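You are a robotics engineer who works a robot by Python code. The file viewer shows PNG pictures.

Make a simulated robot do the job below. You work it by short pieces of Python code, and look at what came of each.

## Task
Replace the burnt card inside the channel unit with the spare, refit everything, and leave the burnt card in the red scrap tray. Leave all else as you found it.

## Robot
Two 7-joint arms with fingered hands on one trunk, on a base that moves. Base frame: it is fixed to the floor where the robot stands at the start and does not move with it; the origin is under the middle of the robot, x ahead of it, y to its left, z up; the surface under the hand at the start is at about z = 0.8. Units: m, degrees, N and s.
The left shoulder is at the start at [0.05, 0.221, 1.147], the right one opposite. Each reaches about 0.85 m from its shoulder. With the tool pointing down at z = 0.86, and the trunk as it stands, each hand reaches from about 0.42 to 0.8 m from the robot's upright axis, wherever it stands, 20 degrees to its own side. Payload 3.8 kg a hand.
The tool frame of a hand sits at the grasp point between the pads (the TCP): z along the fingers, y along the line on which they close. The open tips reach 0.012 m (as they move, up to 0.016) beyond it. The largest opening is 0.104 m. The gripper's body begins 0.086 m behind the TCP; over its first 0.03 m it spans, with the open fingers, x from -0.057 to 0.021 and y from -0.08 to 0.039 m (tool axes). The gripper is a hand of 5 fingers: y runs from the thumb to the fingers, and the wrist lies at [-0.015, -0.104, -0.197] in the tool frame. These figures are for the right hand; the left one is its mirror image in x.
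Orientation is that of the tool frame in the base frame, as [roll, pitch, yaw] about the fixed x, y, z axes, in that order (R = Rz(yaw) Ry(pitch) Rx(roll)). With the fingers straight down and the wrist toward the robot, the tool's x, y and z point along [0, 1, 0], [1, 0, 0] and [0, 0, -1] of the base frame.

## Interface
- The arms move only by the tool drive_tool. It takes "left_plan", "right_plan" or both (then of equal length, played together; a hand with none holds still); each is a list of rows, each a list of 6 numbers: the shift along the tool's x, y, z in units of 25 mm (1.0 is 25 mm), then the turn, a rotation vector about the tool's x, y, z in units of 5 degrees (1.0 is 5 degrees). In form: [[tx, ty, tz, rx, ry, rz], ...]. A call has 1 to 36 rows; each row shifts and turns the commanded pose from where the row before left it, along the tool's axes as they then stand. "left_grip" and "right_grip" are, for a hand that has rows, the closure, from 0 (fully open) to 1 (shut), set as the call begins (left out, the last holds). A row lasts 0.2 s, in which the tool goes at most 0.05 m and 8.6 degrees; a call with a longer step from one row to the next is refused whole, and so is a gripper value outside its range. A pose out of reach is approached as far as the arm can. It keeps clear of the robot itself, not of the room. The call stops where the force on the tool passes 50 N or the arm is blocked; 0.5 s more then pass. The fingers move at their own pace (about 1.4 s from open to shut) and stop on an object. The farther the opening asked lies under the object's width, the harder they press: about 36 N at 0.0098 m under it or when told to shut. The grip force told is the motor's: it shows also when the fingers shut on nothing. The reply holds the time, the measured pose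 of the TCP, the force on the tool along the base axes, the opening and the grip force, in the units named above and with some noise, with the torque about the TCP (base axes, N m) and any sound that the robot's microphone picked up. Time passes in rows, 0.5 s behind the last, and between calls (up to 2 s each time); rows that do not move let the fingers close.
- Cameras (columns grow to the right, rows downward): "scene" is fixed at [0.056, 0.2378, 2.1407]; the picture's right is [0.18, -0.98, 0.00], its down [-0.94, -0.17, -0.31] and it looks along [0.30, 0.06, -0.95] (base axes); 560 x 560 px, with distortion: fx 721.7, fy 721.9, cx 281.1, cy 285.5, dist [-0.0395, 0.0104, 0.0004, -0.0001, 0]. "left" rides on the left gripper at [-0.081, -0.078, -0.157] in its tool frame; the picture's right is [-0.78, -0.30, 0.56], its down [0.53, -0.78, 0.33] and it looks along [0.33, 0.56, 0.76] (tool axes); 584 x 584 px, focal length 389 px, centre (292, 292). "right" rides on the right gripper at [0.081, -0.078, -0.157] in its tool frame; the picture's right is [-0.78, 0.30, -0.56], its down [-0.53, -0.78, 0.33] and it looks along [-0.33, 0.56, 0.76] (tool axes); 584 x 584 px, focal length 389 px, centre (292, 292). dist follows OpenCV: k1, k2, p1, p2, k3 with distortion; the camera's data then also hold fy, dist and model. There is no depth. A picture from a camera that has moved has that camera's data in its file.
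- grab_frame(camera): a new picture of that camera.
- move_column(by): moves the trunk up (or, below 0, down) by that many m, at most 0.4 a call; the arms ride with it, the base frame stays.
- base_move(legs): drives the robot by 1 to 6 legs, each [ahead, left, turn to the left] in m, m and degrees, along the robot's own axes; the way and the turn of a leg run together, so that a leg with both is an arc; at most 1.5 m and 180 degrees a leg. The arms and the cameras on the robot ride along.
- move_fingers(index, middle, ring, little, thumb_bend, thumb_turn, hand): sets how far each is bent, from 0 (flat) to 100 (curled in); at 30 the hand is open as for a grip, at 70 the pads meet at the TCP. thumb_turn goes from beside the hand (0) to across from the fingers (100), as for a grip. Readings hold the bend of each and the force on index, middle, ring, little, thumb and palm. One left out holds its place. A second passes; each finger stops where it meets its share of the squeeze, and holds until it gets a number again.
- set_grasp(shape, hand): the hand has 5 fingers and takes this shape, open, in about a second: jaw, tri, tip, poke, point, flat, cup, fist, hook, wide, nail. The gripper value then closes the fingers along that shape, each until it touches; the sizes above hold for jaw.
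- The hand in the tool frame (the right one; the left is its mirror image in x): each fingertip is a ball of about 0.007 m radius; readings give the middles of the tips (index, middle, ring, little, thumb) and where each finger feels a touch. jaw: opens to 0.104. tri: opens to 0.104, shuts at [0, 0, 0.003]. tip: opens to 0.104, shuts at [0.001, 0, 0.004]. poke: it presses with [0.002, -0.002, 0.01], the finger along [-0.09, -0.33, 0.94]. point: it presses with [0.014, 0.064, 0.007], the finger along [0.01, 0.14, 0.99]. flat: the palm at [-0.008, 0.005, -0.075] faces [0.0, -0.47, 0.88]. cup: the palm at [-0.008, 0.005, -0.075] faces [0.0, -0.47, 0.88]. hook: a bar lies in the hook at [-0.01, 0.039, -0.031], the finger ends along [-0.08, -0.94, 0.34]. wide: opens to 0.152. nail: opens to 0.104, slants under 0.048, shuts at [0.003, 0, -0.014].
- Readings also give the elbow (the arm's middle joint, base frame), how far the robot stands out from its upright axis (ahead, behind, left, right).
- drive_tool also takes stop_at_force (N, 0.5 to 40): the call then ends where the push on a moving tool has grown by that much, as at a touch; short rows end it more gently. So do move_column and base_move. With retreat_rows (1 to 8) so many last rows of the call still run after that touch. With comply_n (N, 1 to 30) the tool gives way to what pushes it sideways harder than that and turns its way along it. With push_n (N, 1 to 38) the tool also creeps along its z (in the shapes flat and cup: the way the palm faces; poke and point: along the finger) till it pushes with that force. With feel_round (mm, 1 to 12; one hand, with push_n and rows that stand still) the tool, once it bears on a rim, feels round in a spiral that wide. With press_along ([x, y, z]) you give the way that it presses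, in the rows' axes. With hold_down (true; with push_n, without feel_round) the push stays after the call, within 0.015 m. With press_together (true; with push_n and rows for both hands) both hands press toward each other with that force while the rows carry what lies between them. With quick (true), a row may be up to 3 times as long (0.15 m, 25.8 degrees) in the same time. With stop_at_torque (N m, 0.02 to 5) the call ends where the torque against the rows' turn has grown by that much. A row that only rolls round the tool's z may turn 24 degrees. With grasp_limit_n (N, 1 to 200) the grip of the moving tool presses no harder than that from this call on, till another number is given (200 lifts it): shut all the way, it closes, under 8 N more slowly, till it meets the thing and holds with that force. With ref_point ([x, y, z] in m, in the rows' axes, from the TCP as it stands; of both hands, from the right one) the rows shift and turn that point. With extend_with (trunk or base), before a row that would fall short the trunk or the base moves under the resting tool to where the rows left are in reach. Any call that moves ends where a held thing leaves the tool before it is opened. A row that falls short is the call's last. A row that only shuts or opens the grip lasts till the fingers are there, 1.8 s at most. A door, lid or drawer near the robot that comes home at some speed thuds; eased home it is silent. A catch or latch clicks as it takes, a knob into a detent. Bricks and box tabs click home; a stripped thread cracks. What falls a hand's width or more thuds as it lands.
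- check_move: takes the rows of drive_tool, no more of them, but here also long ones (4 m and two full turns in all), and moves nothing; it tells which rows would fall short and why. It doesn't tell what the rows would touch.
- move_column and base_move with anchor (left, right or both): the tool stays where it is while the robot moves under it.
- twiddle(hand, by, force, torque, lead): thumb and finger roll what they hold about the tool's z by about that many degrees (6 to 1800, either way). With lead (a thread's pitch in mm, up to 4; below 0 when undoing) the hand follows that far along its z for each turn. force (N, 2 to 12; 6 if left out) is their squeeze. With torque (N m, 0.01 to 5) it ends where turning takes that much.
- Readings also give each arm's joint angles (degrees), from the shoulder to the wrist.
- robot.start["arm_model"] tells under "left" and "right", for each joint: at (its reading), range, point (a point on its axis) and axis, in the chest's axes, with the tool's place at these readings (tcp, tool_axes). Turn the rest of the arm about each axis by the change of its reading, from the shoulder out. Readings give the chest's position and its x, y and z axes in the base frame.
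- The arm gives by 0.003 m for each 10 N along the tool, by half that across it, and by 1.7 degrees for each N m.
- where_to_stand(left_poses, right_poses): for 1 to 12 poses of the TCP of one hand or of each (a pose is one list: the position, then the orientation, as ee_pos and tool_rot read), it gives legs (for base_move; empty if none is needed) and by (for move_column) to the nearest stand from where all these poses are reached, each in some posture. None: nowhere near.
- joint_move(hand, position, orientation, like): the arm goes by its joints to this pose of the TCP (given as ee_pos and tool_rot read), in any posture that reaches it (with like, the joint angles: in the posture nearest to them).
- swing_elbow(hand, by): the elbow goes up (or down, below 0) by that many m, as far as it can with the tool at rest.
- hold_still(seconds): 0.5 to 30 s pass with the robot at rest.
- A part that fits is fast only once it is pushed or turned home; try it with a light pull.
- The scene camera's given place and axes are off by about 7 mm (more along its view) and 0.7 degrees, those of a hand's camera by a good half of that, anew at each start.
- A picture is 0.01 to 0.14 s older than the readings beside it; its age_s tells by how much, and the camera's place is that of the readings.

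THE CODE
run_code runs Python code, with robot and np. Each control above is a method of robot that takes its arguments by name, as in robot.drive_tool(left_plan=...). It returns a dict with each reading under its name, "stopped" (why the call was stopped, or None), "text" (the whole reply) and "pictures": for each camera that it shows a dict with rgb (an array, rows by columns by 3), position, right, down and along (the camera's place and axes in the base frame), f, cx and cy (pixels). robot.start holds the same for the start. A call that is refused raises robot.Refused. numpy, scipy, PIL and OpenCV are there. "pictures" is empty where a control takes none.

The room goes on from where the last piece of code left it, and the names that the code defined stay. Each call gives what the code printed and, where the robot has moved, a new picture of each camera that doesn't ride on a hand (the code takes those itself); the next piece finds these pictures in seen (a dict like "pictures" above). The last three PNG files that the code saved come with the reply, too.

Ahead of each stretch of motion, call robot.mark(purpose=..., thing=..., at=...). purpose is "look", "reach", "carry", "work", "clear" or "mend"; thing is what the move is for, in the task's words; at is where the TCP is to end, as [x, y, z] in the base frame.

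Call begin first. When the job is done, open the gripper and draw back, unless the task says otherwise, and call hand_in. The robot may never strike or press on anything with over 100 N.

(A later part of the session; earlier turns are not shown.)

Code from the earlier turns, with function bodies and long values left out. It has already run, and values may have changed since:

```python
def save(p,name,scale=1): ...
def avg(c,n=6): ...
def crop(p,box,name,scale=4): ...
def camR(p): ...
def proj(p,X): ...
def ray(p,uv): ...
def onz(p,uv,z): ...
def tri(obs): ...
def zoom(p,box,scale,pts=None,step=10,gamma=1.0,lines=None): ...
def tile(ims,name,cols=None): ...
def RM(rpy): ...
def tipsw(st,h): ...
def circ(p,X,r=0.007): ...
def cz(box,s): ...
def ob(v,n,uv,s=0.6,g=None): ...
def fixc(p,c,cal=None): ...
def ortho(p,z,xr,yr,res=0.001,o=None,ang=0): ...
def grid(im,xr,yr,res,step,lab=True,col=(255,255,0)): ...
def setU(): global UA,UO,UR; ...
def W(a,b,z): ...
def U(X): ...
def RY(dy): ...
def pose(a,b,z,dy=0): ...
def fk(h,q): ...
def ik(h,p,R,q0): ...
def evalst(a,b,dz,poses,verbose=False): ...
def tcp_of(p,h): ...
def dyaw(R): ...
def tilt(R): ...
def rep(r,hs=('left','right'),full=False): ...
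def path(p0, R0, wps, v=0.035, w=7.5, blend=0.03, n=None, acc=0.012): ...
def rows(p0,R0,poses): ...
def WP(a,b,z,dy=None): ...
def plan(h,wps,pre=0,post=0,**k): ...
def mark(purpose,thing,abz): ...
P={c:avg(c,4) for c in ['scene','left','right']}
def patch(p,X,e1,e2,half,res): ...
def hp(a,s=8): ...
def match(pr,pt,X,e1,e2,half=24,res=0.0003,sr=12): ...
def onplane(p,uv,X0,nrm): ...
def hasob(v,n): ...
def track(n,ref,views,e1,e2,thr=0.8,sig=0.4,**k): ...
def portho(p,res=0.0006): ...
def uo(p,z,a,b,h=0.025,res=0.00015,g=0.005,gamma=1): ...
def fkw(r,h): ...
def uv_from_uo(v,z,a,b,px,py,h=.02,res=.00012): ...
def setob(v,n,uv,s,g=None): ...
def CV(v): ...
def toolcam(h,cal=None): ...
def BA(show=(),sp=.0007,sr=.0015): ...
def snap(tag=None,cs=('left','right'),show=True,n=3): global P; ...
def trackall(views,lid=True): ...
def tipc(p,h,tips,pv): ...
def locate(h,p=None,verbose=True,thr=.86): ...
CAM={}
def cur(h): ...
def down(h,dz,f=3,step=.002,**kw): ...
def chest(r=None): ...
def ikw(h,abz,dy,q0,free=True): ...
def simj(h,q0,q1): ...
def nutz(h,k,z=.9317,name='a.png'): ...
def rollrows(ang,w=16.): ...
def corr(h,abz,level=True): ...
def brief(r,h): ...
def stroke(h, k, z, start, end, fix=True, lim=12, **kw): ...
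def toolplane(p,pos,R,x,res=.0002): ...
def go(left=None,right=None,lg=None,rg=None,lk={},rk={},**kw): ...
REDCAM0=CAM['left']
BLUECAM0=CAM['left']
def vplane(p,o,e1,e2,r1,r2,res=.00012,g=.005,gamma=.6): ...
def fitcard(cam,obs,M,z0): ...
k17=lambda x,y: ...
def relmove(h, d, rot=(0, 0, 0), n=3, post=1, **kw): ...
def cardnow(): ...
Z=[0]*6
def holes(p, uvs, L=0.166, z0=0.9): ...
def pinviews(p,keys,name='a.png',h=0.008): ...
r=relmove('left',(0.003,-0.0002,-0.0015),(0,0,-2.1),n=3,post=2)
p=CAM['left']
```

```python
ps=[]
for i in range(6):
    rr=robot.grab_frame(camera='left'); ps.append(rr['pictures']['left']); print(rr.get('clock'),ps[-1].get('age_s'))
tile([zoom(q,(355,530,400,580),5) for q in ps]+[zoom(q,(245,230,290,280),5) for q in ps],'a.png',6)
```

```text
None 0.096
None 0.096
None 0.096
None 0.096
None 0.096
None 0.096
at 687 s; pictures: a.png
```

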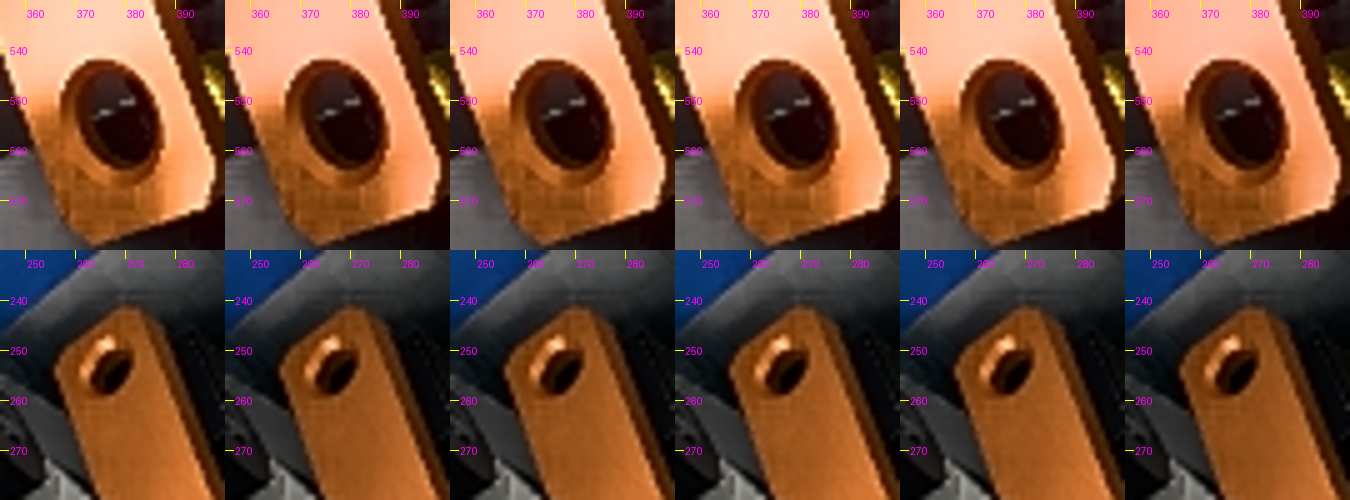

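```python
ps=[]
for i in range(3):
    rr=robot.hold_still(seconds=0.5); print(rr['clock'],rr['left_fingertips'][0],rr['left_fingertips'][4],rr.get('left_mean force'))
    ps.append(robot.grab_frame(camera='left')['pictures']['left'])
tile([zoom(q,(355,530,400,580),6) for q in ps]+[zoom(q,(245,230,290,280),6) for q in ps],'a.png',3)
```

```text
687.9 [0.0001, 0.0284, 0.0038] [-0.0009, -0.0307, 0.0032] [0.39, 0.09, -0.63]
688.4 [0.0001, 0.0284, 0.0038] [-0.0009, -0.0307, 0.0032] [-0.32, 0.06, -1.01]
688.9 [0.0001, 0.0284, 0.0038] [-0.0009, -0.0307, 0.0032] [-0.21, 0.15, -0.95]
at 689 s; pictures: scene, a.png
```

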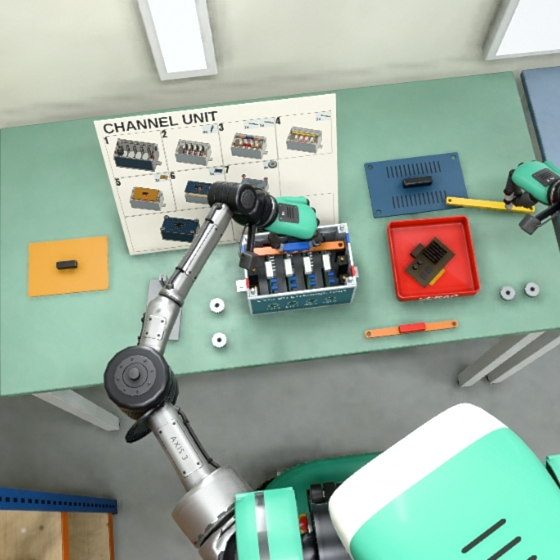

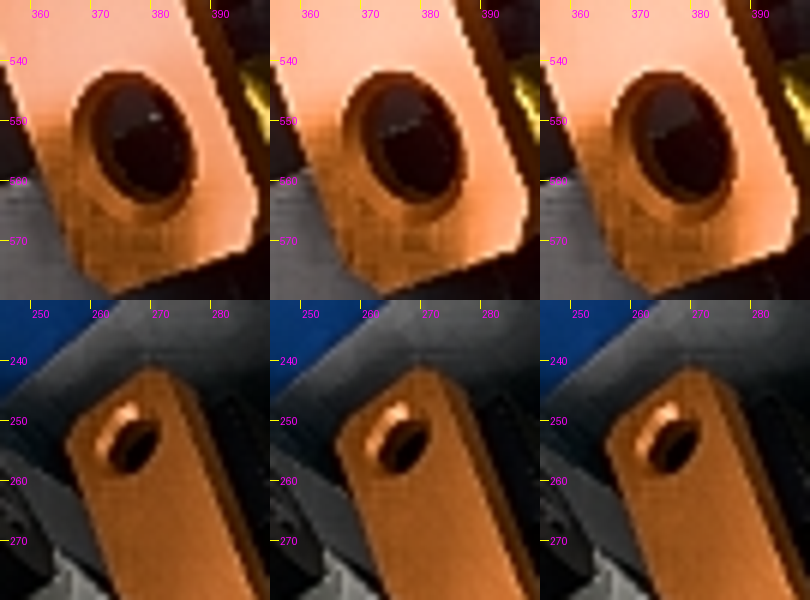

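```python
locate('left');p=CAM['left']
z,hs=holes(p,[(266.5,253.3),(377.5,554.4)],z0=0.886);print(z,hs)
pinviews(p,['YR','FR','YL','FL'],h=0.007)
```

```text
loc left [ 0.0348 -0.0025  0.8982] dy -92.32 [-0.04 -0.11] n 1 rms 0.07 raw [ 0.0354 -0.0033  0.8991]
0.8863024520520413 [array([ 0.0303, -0.0843,  0.8863]), array([0.0365, 0.0816, 0.8863])]
at 689 s; pictures: a.png
```

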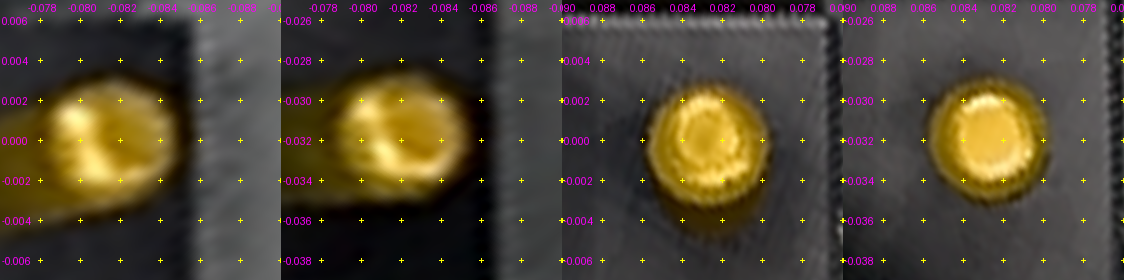

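```python
mark('mend','blue bus bar',(0.0338,-0.0015,0.898))
r=relmove('left',(-0.001,0.001,-0.0003),(0,0,2.14),n=3,post=3)
p=CAM['left']
tile([zoom(p,(245,230,305,290),8),zoom(p,(345,524,405,584),8)],'b.png',2)
pinviews(p,['YR','FR','YL','FL','BL'],h=0.007)
print(holes(p,[(266.5,253.3),(377.5,554.4)],z0=0.886))
```

```text
t 690.1 stopped: None
  > left_mean force: [0.22, 0.19, -1.13]
  > left_touch: [[0.0001, 0.0238, 0.0045], -, -, -, [-0.0002, -0.0254, 0.0025]]
  > right_mean force: [-0.04, 0.2, 0.02]
  > left joints allow a turn about the tool's z of: [50.0, -220.0]
  left U [ 0.0335 -0.      0.8976] dy -90.1 tilt [-0.  -0.1] F [0.4, 0.5, -1.8] T [0.01, -0.01, -0.03] gap 0.0423 grip 16.3 ff [15.5, 0.1, 0.1, 0.0, 15.5, 0.0] elb [-0.24  0.27  1.12] q [ 92.  36. -89.  70. 119. -66. -64.]
(0.885745791350612, [array([ 0.0322, -0.0819,  0.8857]), array([0.0319, 0.0841, 0.8857])])
at 690 s; pictures: scene, b.png, a.png
```

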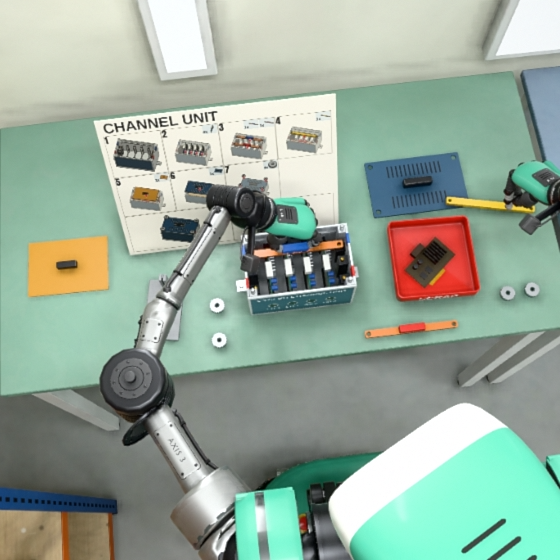

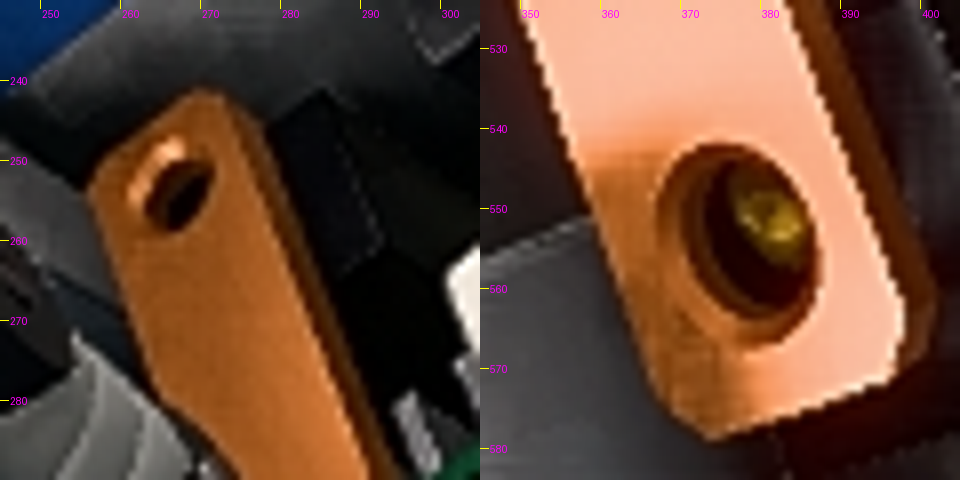

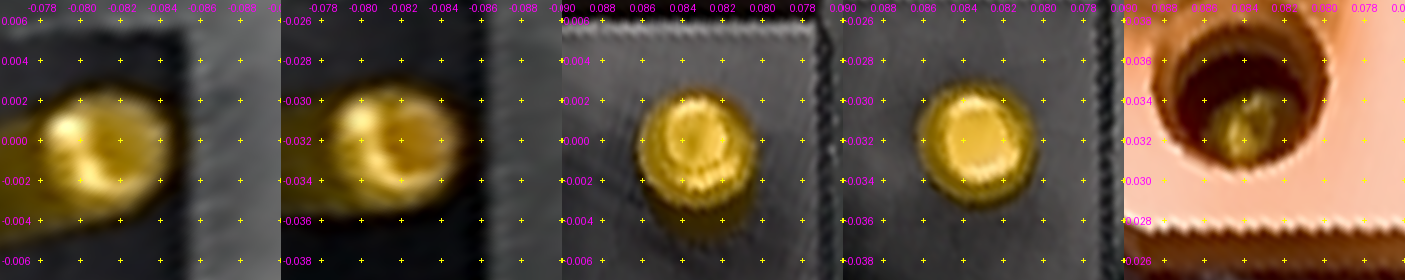

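```python
mark('work','blue bus bar',(0.0335,-0.0005,0.888))
pl=[[0.0001/0.025,0.0004/0.025,0.0015/0.025,0,0,0]]+[[0,0,0.0015/0.025,0,0,0]]*8
r=robot.drive_tool(left_plan=pl,stop_at_force=4)
rep(r,['left']);print(r['left_fingertips'])
p=CAM['left']
tile([zoom(p,(245,230,305,290),6),zoom(p,(350,515,410,575),6),zoom(BLUECAM0,(245,230,305,290),6),zoom(BLUECAM0,(350,515,410,575),6)],'a.png',4)
```

```text
t 692.5 stopped: stopped in row 9 (left hand): the force on the tool changed by as much as was asked; the commanded pose now lies on the row's line, as far along as the tool got
  > left_touch: [[-0.0008, 0.0237, 0.004], -, -, -, [-0.0001, -0.0263, 0.003]]
  > left joints allow a turn about the tool's z of: [50.0, -220.0]
  > stopped in row 9 (left hand): the force on the tool changed by as much as was asked; the commanded pose now lies on the row's line, as far along as the tool got
  left U [ 0.0334 -0.0017  0.8886] dy -90.1 tilt [-0.  -0.1] F [-0.2, -0.7, -0.9] T [0.01, -0.01, 0.02] gap 0.0423 grip 16.2 ff [15.0, 0.0, 0.1, 0.0, 15.5, 0.1] elb [-0.24  0.26  1.12] q [ 91.  36. -89.  70. 118. -66. -64.]
[[0.0001, 0.0284, 0.0038], [0.0078, -0.0011, -0.0577], [0.0249, -0.0039, -0.0653], [0.0363, -0.0057, -0.0708], [-0.0009, -0.0307, 0.0032]]
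at 692 s; pictures: scene, a.png
```

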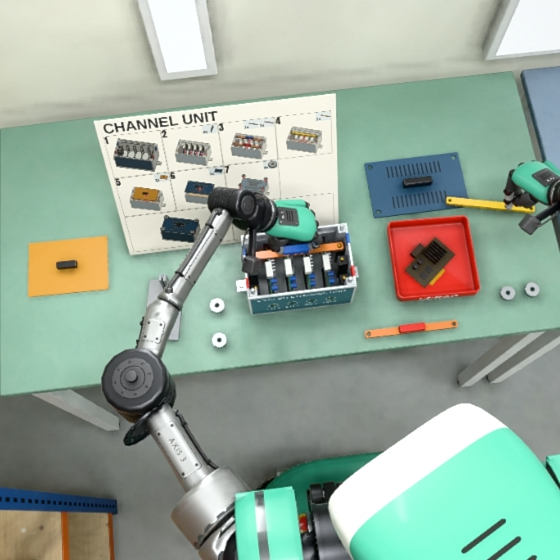

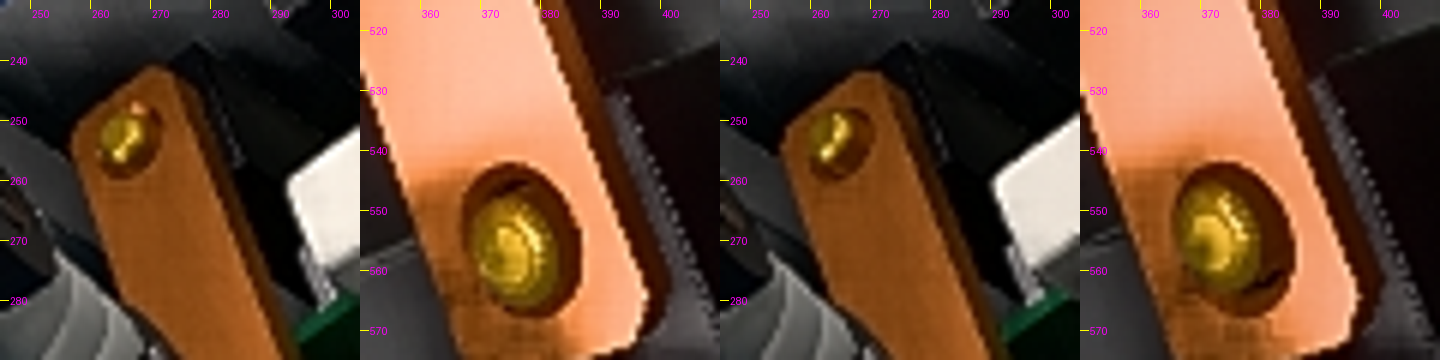

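```python
r=robot.drive_tool(left_plan=[[0,0,0.002/0.025,0,0,0]]*2+[Z]*2)
rep(r,['left'])
assert r['left_contact_force'][2]>2
p=CAM['left']
im1=[zoom(p,(245,230,305,290),6),zoom(p,(350,515,410,575),6)]
mark('clear','blue bus bar',(0.033,-0.001,0.95))
r=robot.drive_tool(left_plan=[[0,0,-0.002/0.025,0,0,0],Z,Z]+[[0,0,-d/0.025,0,0,0] for d in (0.006,0.014,0.022,0.026)],left_grip=0.385)
rep(r,['left'])
save(CAM['left'],'l.png',1.5)
tile(im1,'a.png',2)
```

```text
t 693.3 stopped: None
  > left_mean force: [-1.51, 0.94, 5.69]
  > left_touch: [[-0.0002, 0.0244, 0.0039], -, -, -, [-0.0005, -0.0256, 0.0034]]
  > right_mean force: [0.13, -0.18, 0.12]
  > left joints allow a turn about the tool's z of: [50.0, -220.0]
  left U [ 0.0334 -0.0018  0.8882] dy -89.9 tilt [ 0.1 -0.2] F [-1.5, 1.4, 5.2] T [0.06, 0.0, 0.02] gap 0.0424 grip 16.3 ff [15.0, 0.0, 0.0, 0.0, 16.3, 0.0] elb [-0.24  0.26  1.12] q [ 91.  35. -89.  70. 118. -66. -64.]
t 695.2 stopped: None
  > left joints allow a turn about the tool's z of: [50.0, -220.0]
  left U [ 0.0339 -0.0017  0.956 ] dy -90.0 tilt [-0.  -0.1] F [0.2, -0.5, 0.2] T [-0.02, 0.01, -0.02] gap 0.0655 grip 0.0 ff [0.1, 0.0, 0.0, 0.0, 0.1, 0.0] elb [-0.24  0.27  1.14] q [ 97.  36. -87.  71. 120. -71. -60.]
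at 695 s; pictures: scene, l.png, a.png
```

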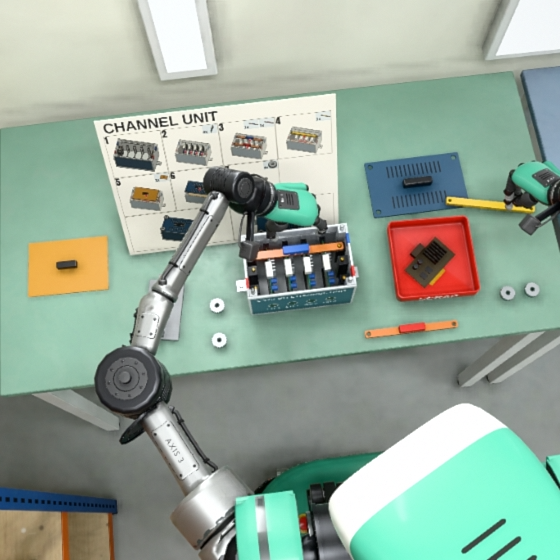

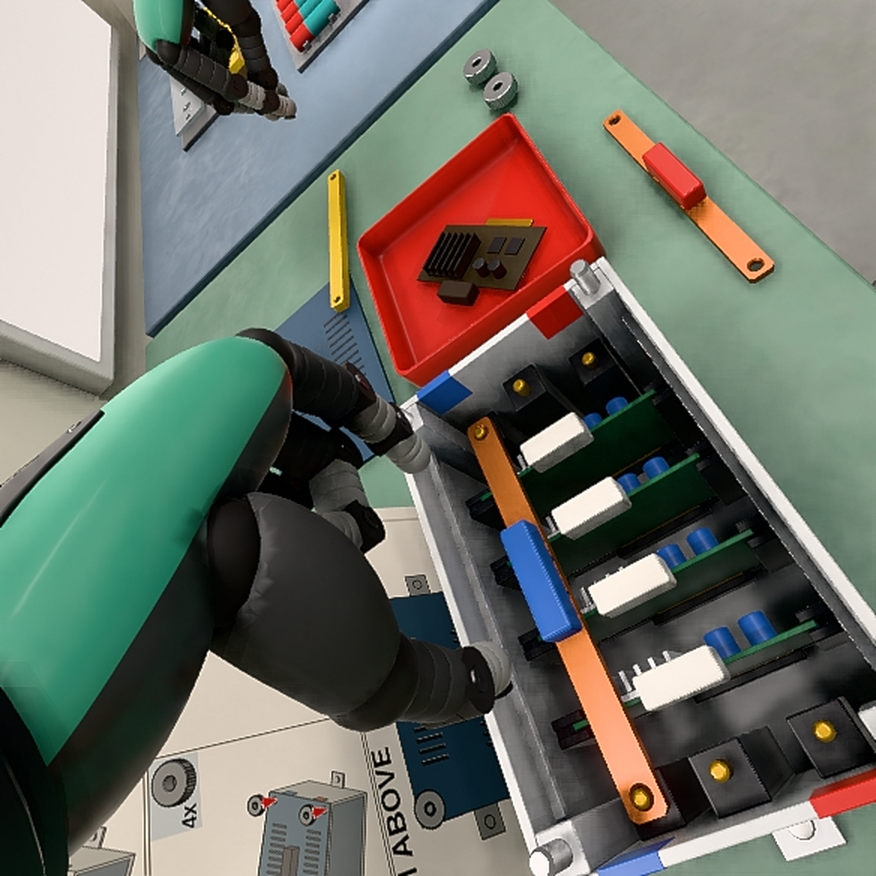

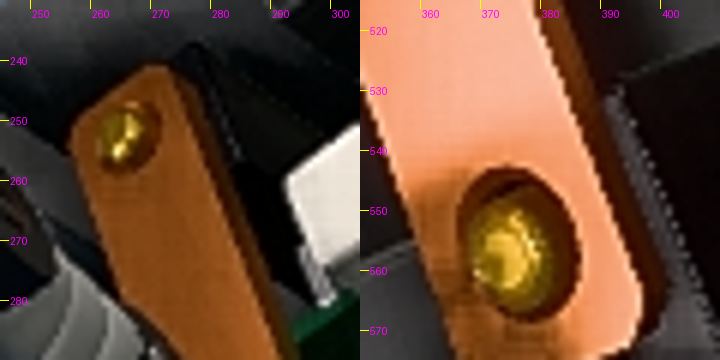

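```python
print(holes(CAM['left'],[(480.5/1.5-0.2,432/1.5),(641/1.5,797/1.5)],z0=0.876))
mark('reach','red bus bar',(-0.1276,-0.2047,0.8175))
r=go(left=[WP(0.0,-0.06,0.965,-90),WP(-0.12,-0.19,0.94,-90.2),WP(-0.1276,-0.2047,0.84,-90.2)],lk=dict(post=2))
p=CAM['left']
tile([uo(p,0.819,-0.128,-0.205,0.04,0.00016,0.005),uo(p,0.805,-0.128,-0.205,0.1,0.0004,0.02)],'a.png',2)
```

```text
(0.8778583772384935, [array([ 0.0318, -0.0834,  0.8779]), array([0.0319, 0.0826, 0.8779])])
t 698.3 stopped: None
  > left_mean force: [-0.04, -0.06, -0.3]
  > right_mean force: [0.37, 0.25, 0.03]
  > left joints allow a turn about the tool's z of: [150.0, -180.0]
  left U [-0.1293 -0.2042  0.8349] dy -90.5 tilt [0.1 0.2] F [-0.8, 0.4, 0.0] T [0.0, -0.02, 0.03] gap 0.0651 grip 0.0 ff [0.0, 0.1, 0.0, 0.0, 0.0, 0.0] elb [-0.21  0.2   1.12] q [  93.   22. -103.   98.   95.  -41.  -19.]
at 698 s; pictures: scene, a.png
```

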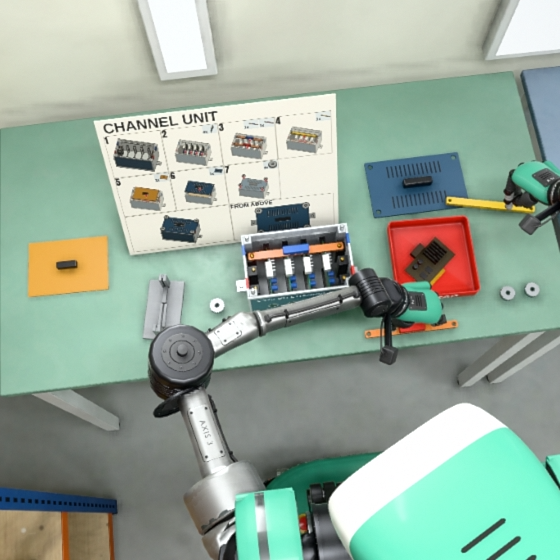

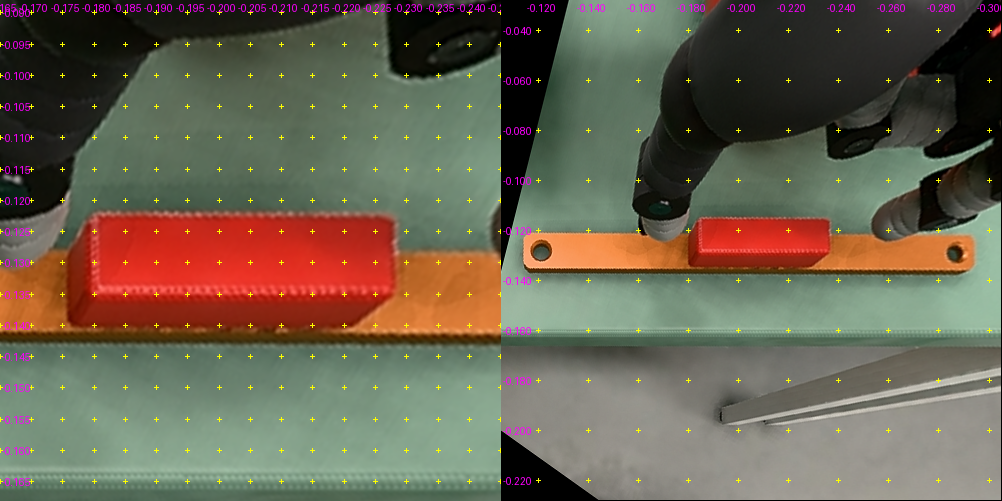

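```python
r=go(left=[WP(-0.1283,-0.2044,0.8182,-90.3)],lk=dict(post=1))
r=robot.drive_tool(left_plan=[corr('left',(-0.1283,-0.2044,0.8180))[0] if False else Z,Z,Z],left_grip=1,grasp_limit_n=16)
rep(r,['left']);print(r['left_fingertips'])
p=CAM['left']
tile([zoom(p,(200,200,450,584),2),zoom(REDCAM0,(200,200,450,584),2)],'a.png',2)
```

```text
t 699.2 stopped: None
  > left joints allow a turn about the tool's z of: [150.0, -180.0]
  left U [-0.1272 -0.2035  0.8189] dy -90.0 tilt [ 0.1 -0.3] F [0.0, 0.5, 0.5] T [-0.02, -0.01, 0.02] gap 0.0651 grip 0.1 ff [0.1, 0.1, 0.0, 0.1, 0.2, 0.0] elb [-0.21  0.2   1.11] q [  91.   22. -103.   97.   94.  -39.  -20.]
t 701.0 stopped: None
  > left_mean force: [-0.09, -0.14, 0.02]
  > left_touch: [[-0.0006, 0.0242, 0.0046], -, -, -, [0.0002, -0.0258, 0.0032]]
  > right_mean force: [0.0, -0.13, -0.13]
  > left joints allow a turn about the tool's z of: [150.0, -180.0]
  left U [-0.127  -0.2036  0.8192] dy -90.0 tilt [ 0.2 -0.3] F [0.2, -0.1, 0.5] T [-0.03, 0.02, 0.0] gap 0.0431 grip 15.9 ff [14.6, 0.0, 0.1, 0.0, 14.6, 0.0] elb [-0.21  0.21  1.11] q [  91.   22. -103.   97.   93.  -39.  -20.]
[[-0.001, 0.0285, 0.0043], [0.0081, -0.0037, -0.0529], [0.0247, -0.0068, -0.0607], [0.0356, -0.0074, -0.0664], [-0.0006, -0.0307, 0.003]]
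at 701 s; pictures: scene, a.png
```

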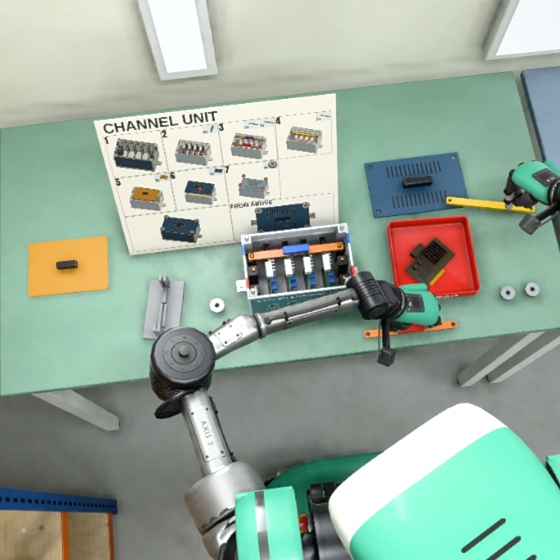

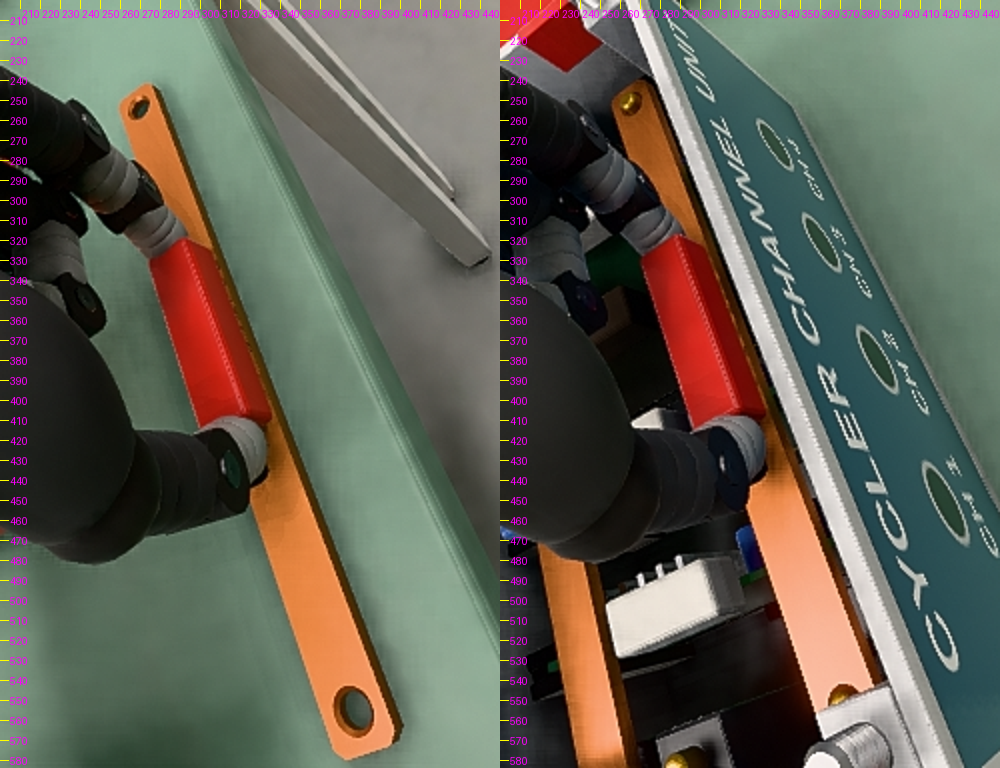

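```python
mark('carry','red bus bar',(-0.0303,-0.001,0.889))
r=go(left=[WP(-0.127,-0.2036,0.86,-90),WP(-0.122,-0.193,0.962,-90),WP(-0.036,-0.015,0.97,-90),WP(-0.0303,-0.001,0.937,-90)],lk=dict(post=3))
p=CAM['left']
save(p,'l.png',1.5)
tile([zoom(p,(240,230,300,290),8),zoom(p,(345,524,405,584),8)],'b.png',2)
pinviews(p,['YR','FR','YL','FL'],h=0.007)
```

```text
t 704.3 stopped: None
  > left_mean force: [0.08, -0.12, -1.16]
  > left_touch: [[-0.0013, 0.0241, 0.0042], -, -, -, [-0.0001, -0.0257, 0.0035]]
  > right_mean force: [-0.04, -0.04, -0.25]
  > left joints allow a turn about the tool's z of: [130.0, -210.0]
  left U [-0.0311 -0.0011  0.9395] dy -90.0 tilt [0.1 0.2] F [0.6, -0.4, -1.5] T [-0.01, 0.01, 0.03] gap 0.0432 grip 16.2 ff [14.6, 0.0, 0.0, 0.0, 14.7, 0.0] elb [-0.27  0.31  1.14] q [ 96.  47. -89.  92. 116. -65. -52.]
at 704 s; pictures: scene, l.png, b.png, a.png
```

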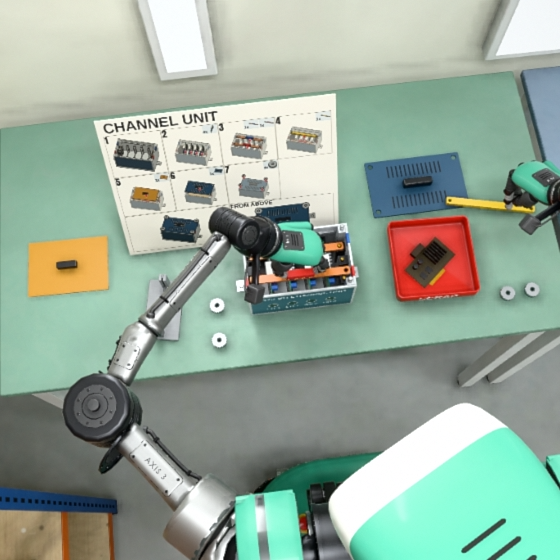

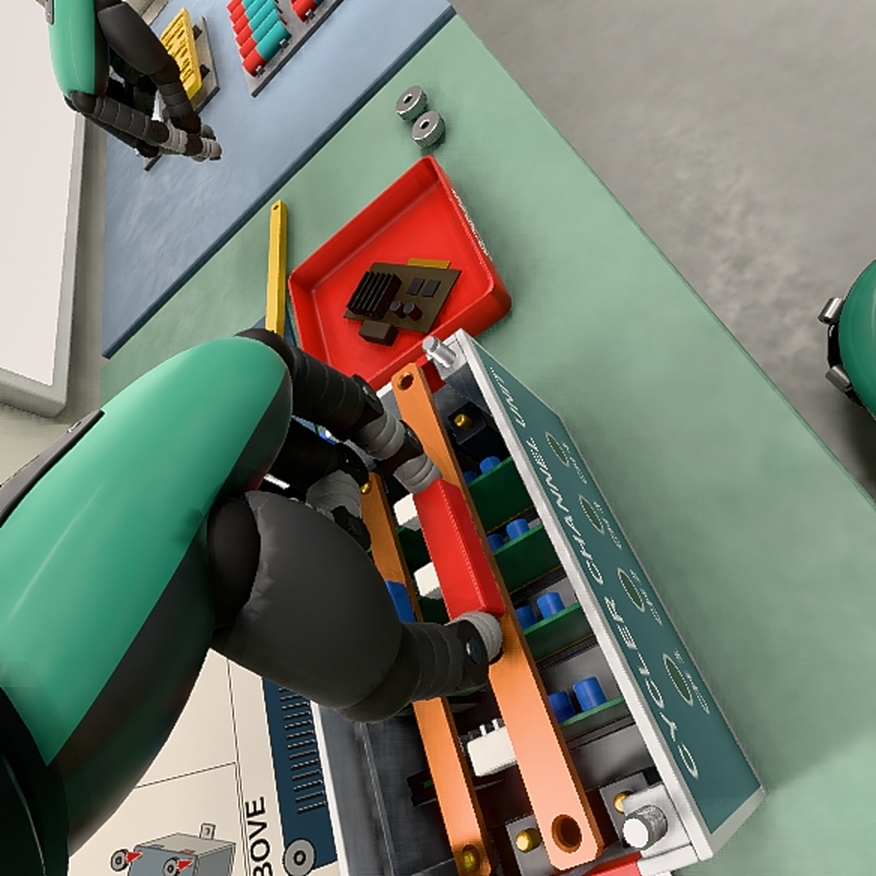

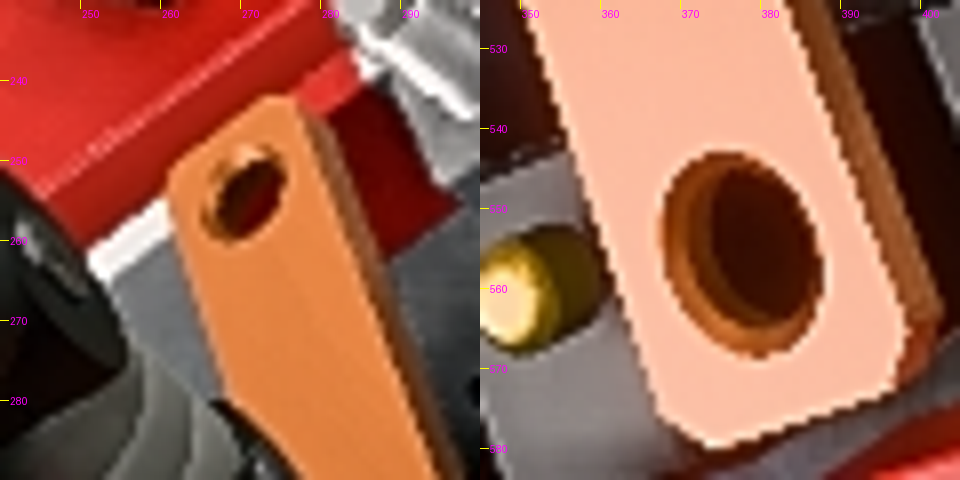

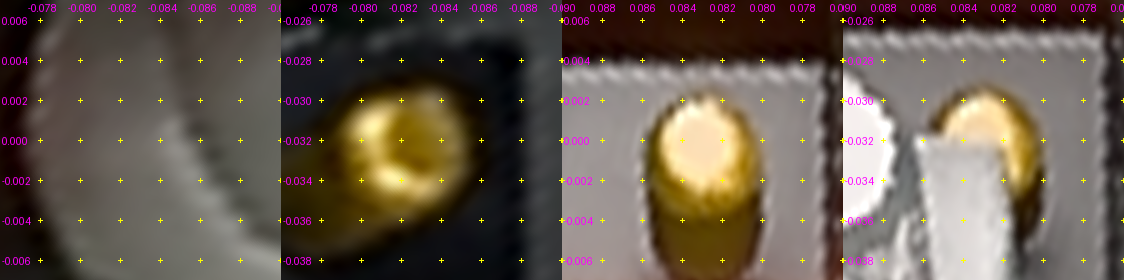

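```python
RH=[(270.2,253.8),(377.6,555.6)]
print(holes(p,RH,z0=0.926)); print(P['left'] if False else '', U(cur('left')[0]))
```

```text
(0.9252345217280105, [array([-0.0336, -0.0824,  0.9252]), array([-0.0313,  0.0835,  0.9252])])
 [-0.0311 -0.0011  0.9395]
at 704 s; pictures: none, as the robot has not moved
```

```python
mark('carry','red bus bar',(-0.0306,-0.0016,0.891))
r=relmove('left',(0.0005,-0.0005,-0.038),(0,0,0.8),n=6,post=3)
p=CAM['left']
print(holes(p,RH,z0=0.886))
tile([zoom(p,(240,230,300,290),8),zoom(p,(345,524,405,584),8)],'b.png',2)
pinviews(p,['YR','FR','YL','FL','BL'],h=0.007)
save(p,'l.png',1.5)
```

```text
t 706.2 stopped: None
  > left_mean force: [-0.02, 0.02, -1.15]
  > left_touch: [[-0.0011, 0.0232, 0.0034], -, -, -, [-0.0005, -0.0266, 0.0024]]
  > right_mean force: [0.02, -0.17, 0.22]
  > left joints allow a turn about the tool's z of: [130.0, -200.0]
  left U [-0.0298 -0.0029  0.9012] dy -89.5 tilt [0.1 0.2] F [-0.6, -0.3, -1.9] T [0.02, -0.02, -0.01] gap 0.0428 grip 15.4 ff [14.7, 0.0, 0.0, 0.0, 14.7, 0.0] elb [-0.27  0.31  1.13] q [ 93.  46. -91.  91. 115. -61. -53.]
(0.8868703045252321, [array([-0.0316, -0.0843,  0.8869]), array([-0.0308,  0.0817,  0.8869])])
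at 706 s; pictures: scene, b.png, a.png, l.png
```

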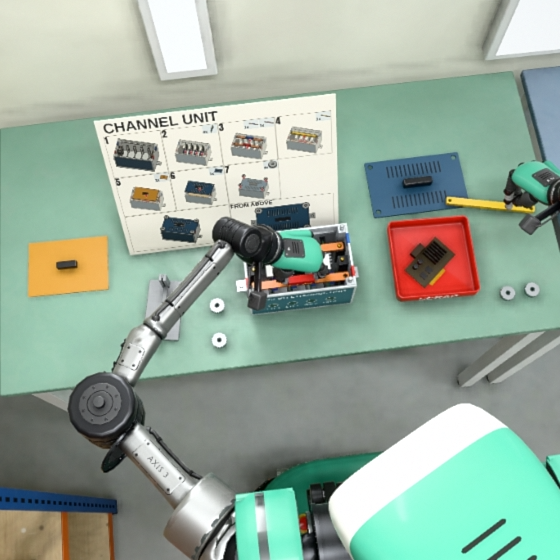

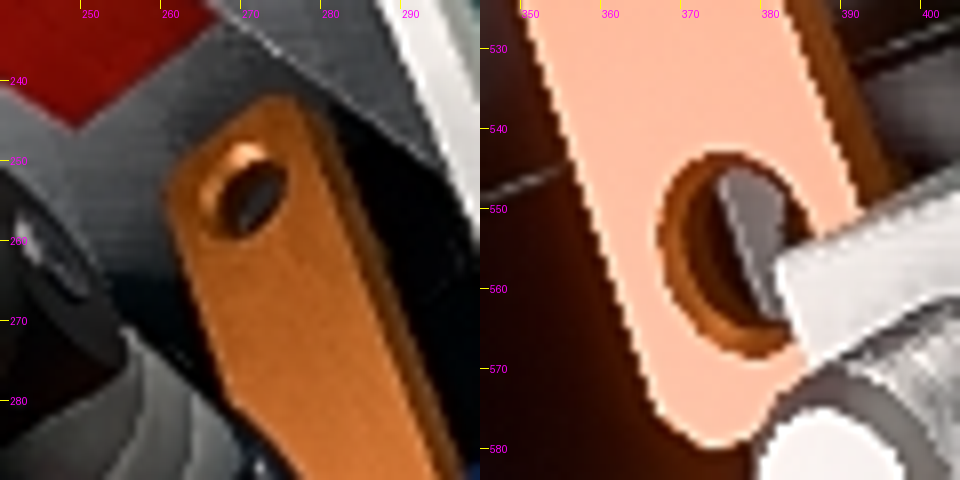

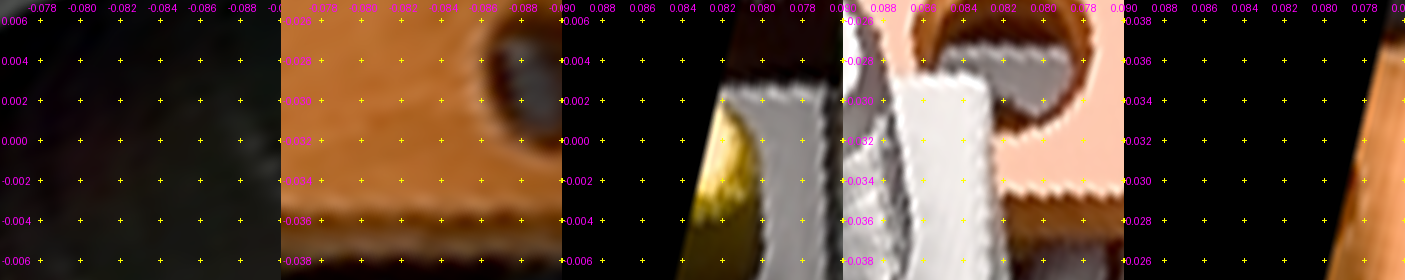

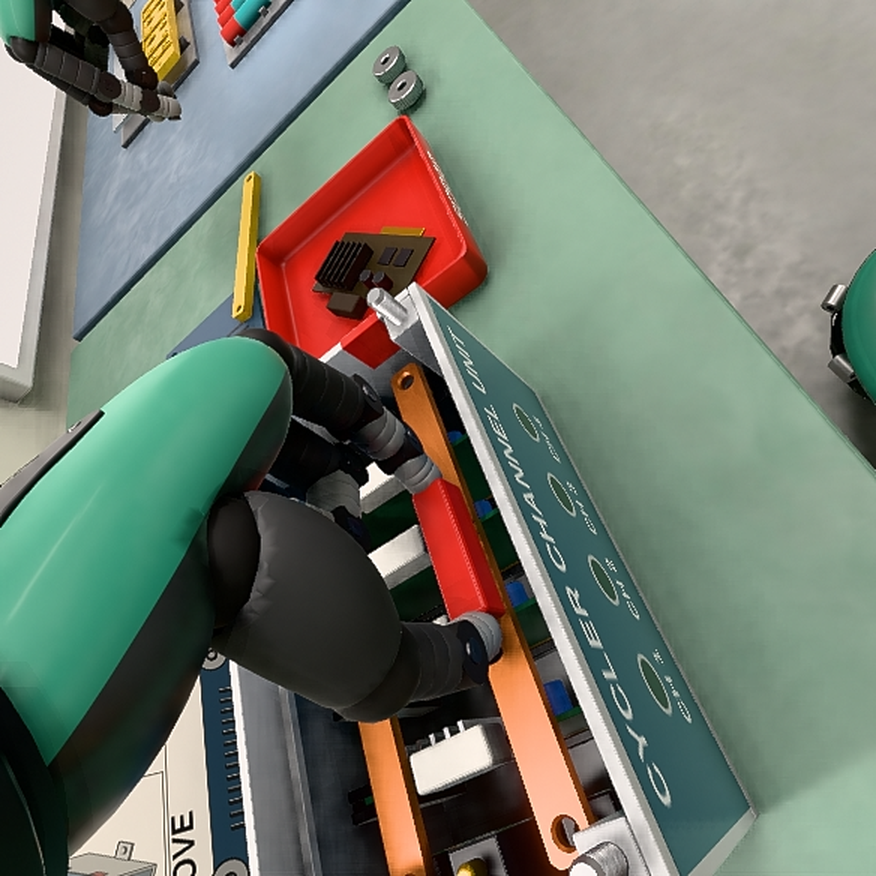

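```python
r=relmove('left',(-0.0007,0.001,-0.001),(0,0,0.28),n=2,post=2)
p=CAM['left']
print(holes(p,RH,z0=0.886))
tile([zoom(p,(240,230,300,290),8),zoom(p,(345,524,405,584),8)],'b.png',2)
```

```text
t 707.1 stopped: None
  > left_mean force: [0.2, 0.29, -1.42]
  > left_touch: [[-0.0009, 0.0238, 0.0036], -, -, -, [-0.0012, -0.0265, 0.0039]]
  > right_mean force: [0.41, -0.23, 0.17]
  > left joints allow a turn about the tool's z of: [130.0, -200.0]
  left U [-0.0299 -0.0017  0.8995] dy -89.0 tilt [0.  0.2] F [0.2, 0.0, -1.5] T [-0.01, 0.03, 0.0] gap 0.0428 grip 15.9 ff [14.7, 0.0, 0.0, 0.0, 14.8, 0.1] elb [-0.27  0.31  1.13] q [ 93.  47. -91.  91. 115. -60. -53.]
(0.8852488052533796, [array([-0.031 , -0.0831,  0.8852]), array([-0.0317,  0.0829,  0.8852])])
at 707 s; pictures: scene, b.png
```

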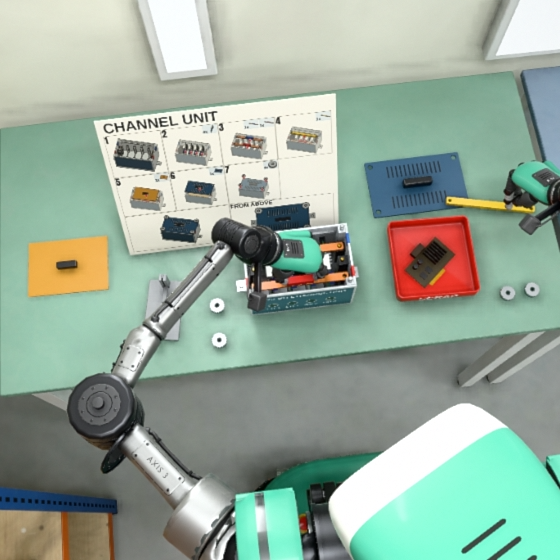

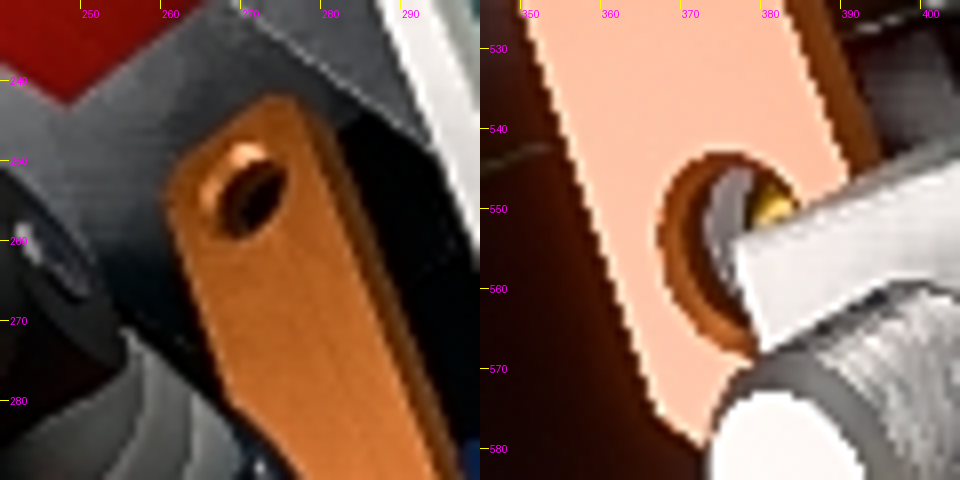

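```python
mark('work','red bus bar',(-0.0304,-0.0017,0.890))
pl=[[-0.0005/0.025,0,0.0015/0.025,0,0,0]]+[[0,0,0.0015/0.025,0,0,0]]*8
r=robot.drive_tool(left_plan=pl,stop_at_force=5)
rep(r,['left']);print(r['left_fingertips'])
p=CAM['left']
print(holes(p,RH,z0=0.876))
tile([zoom(p,(245,230,305,290),6),zoom(p,(350,515,410,575),6),zoom(REDCAM0,(245,230,305,290),6),zoom(REDCAM0,(350,515,410,575),6)],'a.png',4)
```

```text
t 709.6 stopped: stopped in row 9 (left hand): the force on the tool changed by as much as was asked; the commanded pose now lies on the row's line, as far along as the tool got
  > left_touch: [[-0.0003, 0.0235, 0.0044], -, -, -, [0.0, -0.0259, 0.0032]]
  > left joints allow a turn about the tool's z of: [130.0, -200.0]
  > stopped in row 9 (left hand): the force on the tool changed by as much as was asked; the commanded pose now lies on the row's line, as far along as the tool got
  left U [-0.0306 -0.0019  0.8901] dy -89.0 tilt [-0.   0.1] F [-0.3, -0.4, 0.4] T [-0.07, -0.01, -0.01] gap 0.0428 grip 15.8 ff [15.1, 0.0, 0.0, 0.0, 15.3, 0.1] elb [-0.27  0.31  1.12] q [ 92.  47. -91.  91. 114. -60. -54.]
[[-0.001, 0.0285, 0.0043], [0.0079, -0.0024, -0.0576], [0.024, -0.0031, -0.0645], [0.0367, -0.0056, -0.0704], [0.0002, -0.031, 0.0031]]
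(0.875964312220589, [array([-0.0318, -0.0833,  0.876 ]), array([-0.0324,  0.0827,  0.876 ])])
at 710 s; pictures: scene, a.png
```

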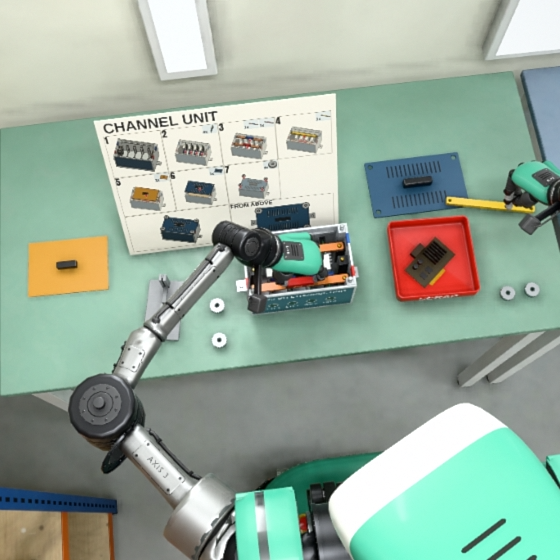

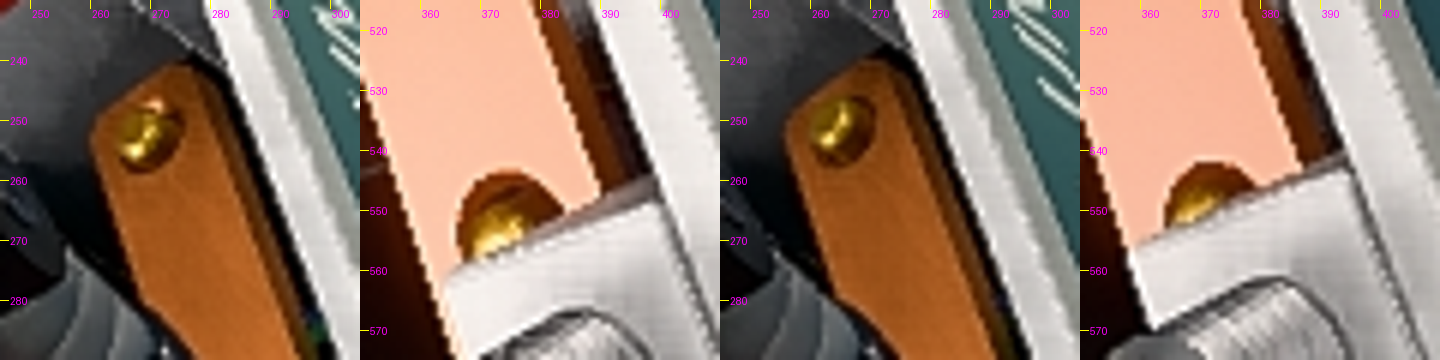

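```python
r=robot.drive_tool(left_plan=[[0,0,0.0017/0.025,0,0,0]]*2+[Z]*2)
rep(r,['left'])
mark('clear','red bus bar',(-0.03,-0.002,0.955))
r=robot.drive_tool(left_plan=[[0,0,-0.002/0.025,0,0,0],Z,Z]+[[0,0,-d/0.025,0,0,0] for d in (0.006,0.014,0.022,0.026)],left_grip=0.385)
rep(r,['left'])
p=CAM['left']; BARS=p
save(p,'l.png',1.5)
s=fixc(robot.grab_frame(camera='scene')['pictures']['scene'],'scene')
tile([uo(p,0.8105,0.09,-0.42,0.11,0.0004,0.02),uo(s,0.8105,0.09,-0.42,0.11,0.0004,0.02)],'a.png',2)
```

```text
t 710.5 stopped: None
  > left_mean force: [-0.27, 0.8, 6.23]
  > left_touch: [[-0.0008, 0.0239, 0.0041], -, -, -, [-0.0004, -0.0255, 0.003]]
  > right_mean force: [-0.23, -0.1, 0.06]
  > left joints allow a turn about the tool's z of: [130.0, -200.0]
  left U [-0.0306 -0.002   0.8893] dy -89.0 tilt [ 0.1 -0. ] F [-0.9, 0.4, 5.7] T [-0.03, -0.01, 0.0] gap 0.0428 grip 16.7 ff [14.9, 0.1, 0.1, 0.0, 16.0, 0.0] elb [-0.27  0.31  1.12] q [ 92.  47. -91.  91. 114. -60. -54.]
t 712.4 stopped: None
  > left joints allow a turn about the tool's z of: [130.0, -210.0]
  left U [-0.03   -0.0016  0.9569] dy -89.1 tilt [0.1 0.3] F [0.0, 0.1, 0.1] T [-0.01, 0.0, 0.01] gap 0.0658 grip 0.1 ff [0.1, 0.1, 0.1, 0.0, 0.0, 0.0] elb [-0.27  0.32  1.15] q [ 98.  47. -88.  92. 117. -66. -49.]
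at 712 s; pictures: scene, l.png, a.png
```

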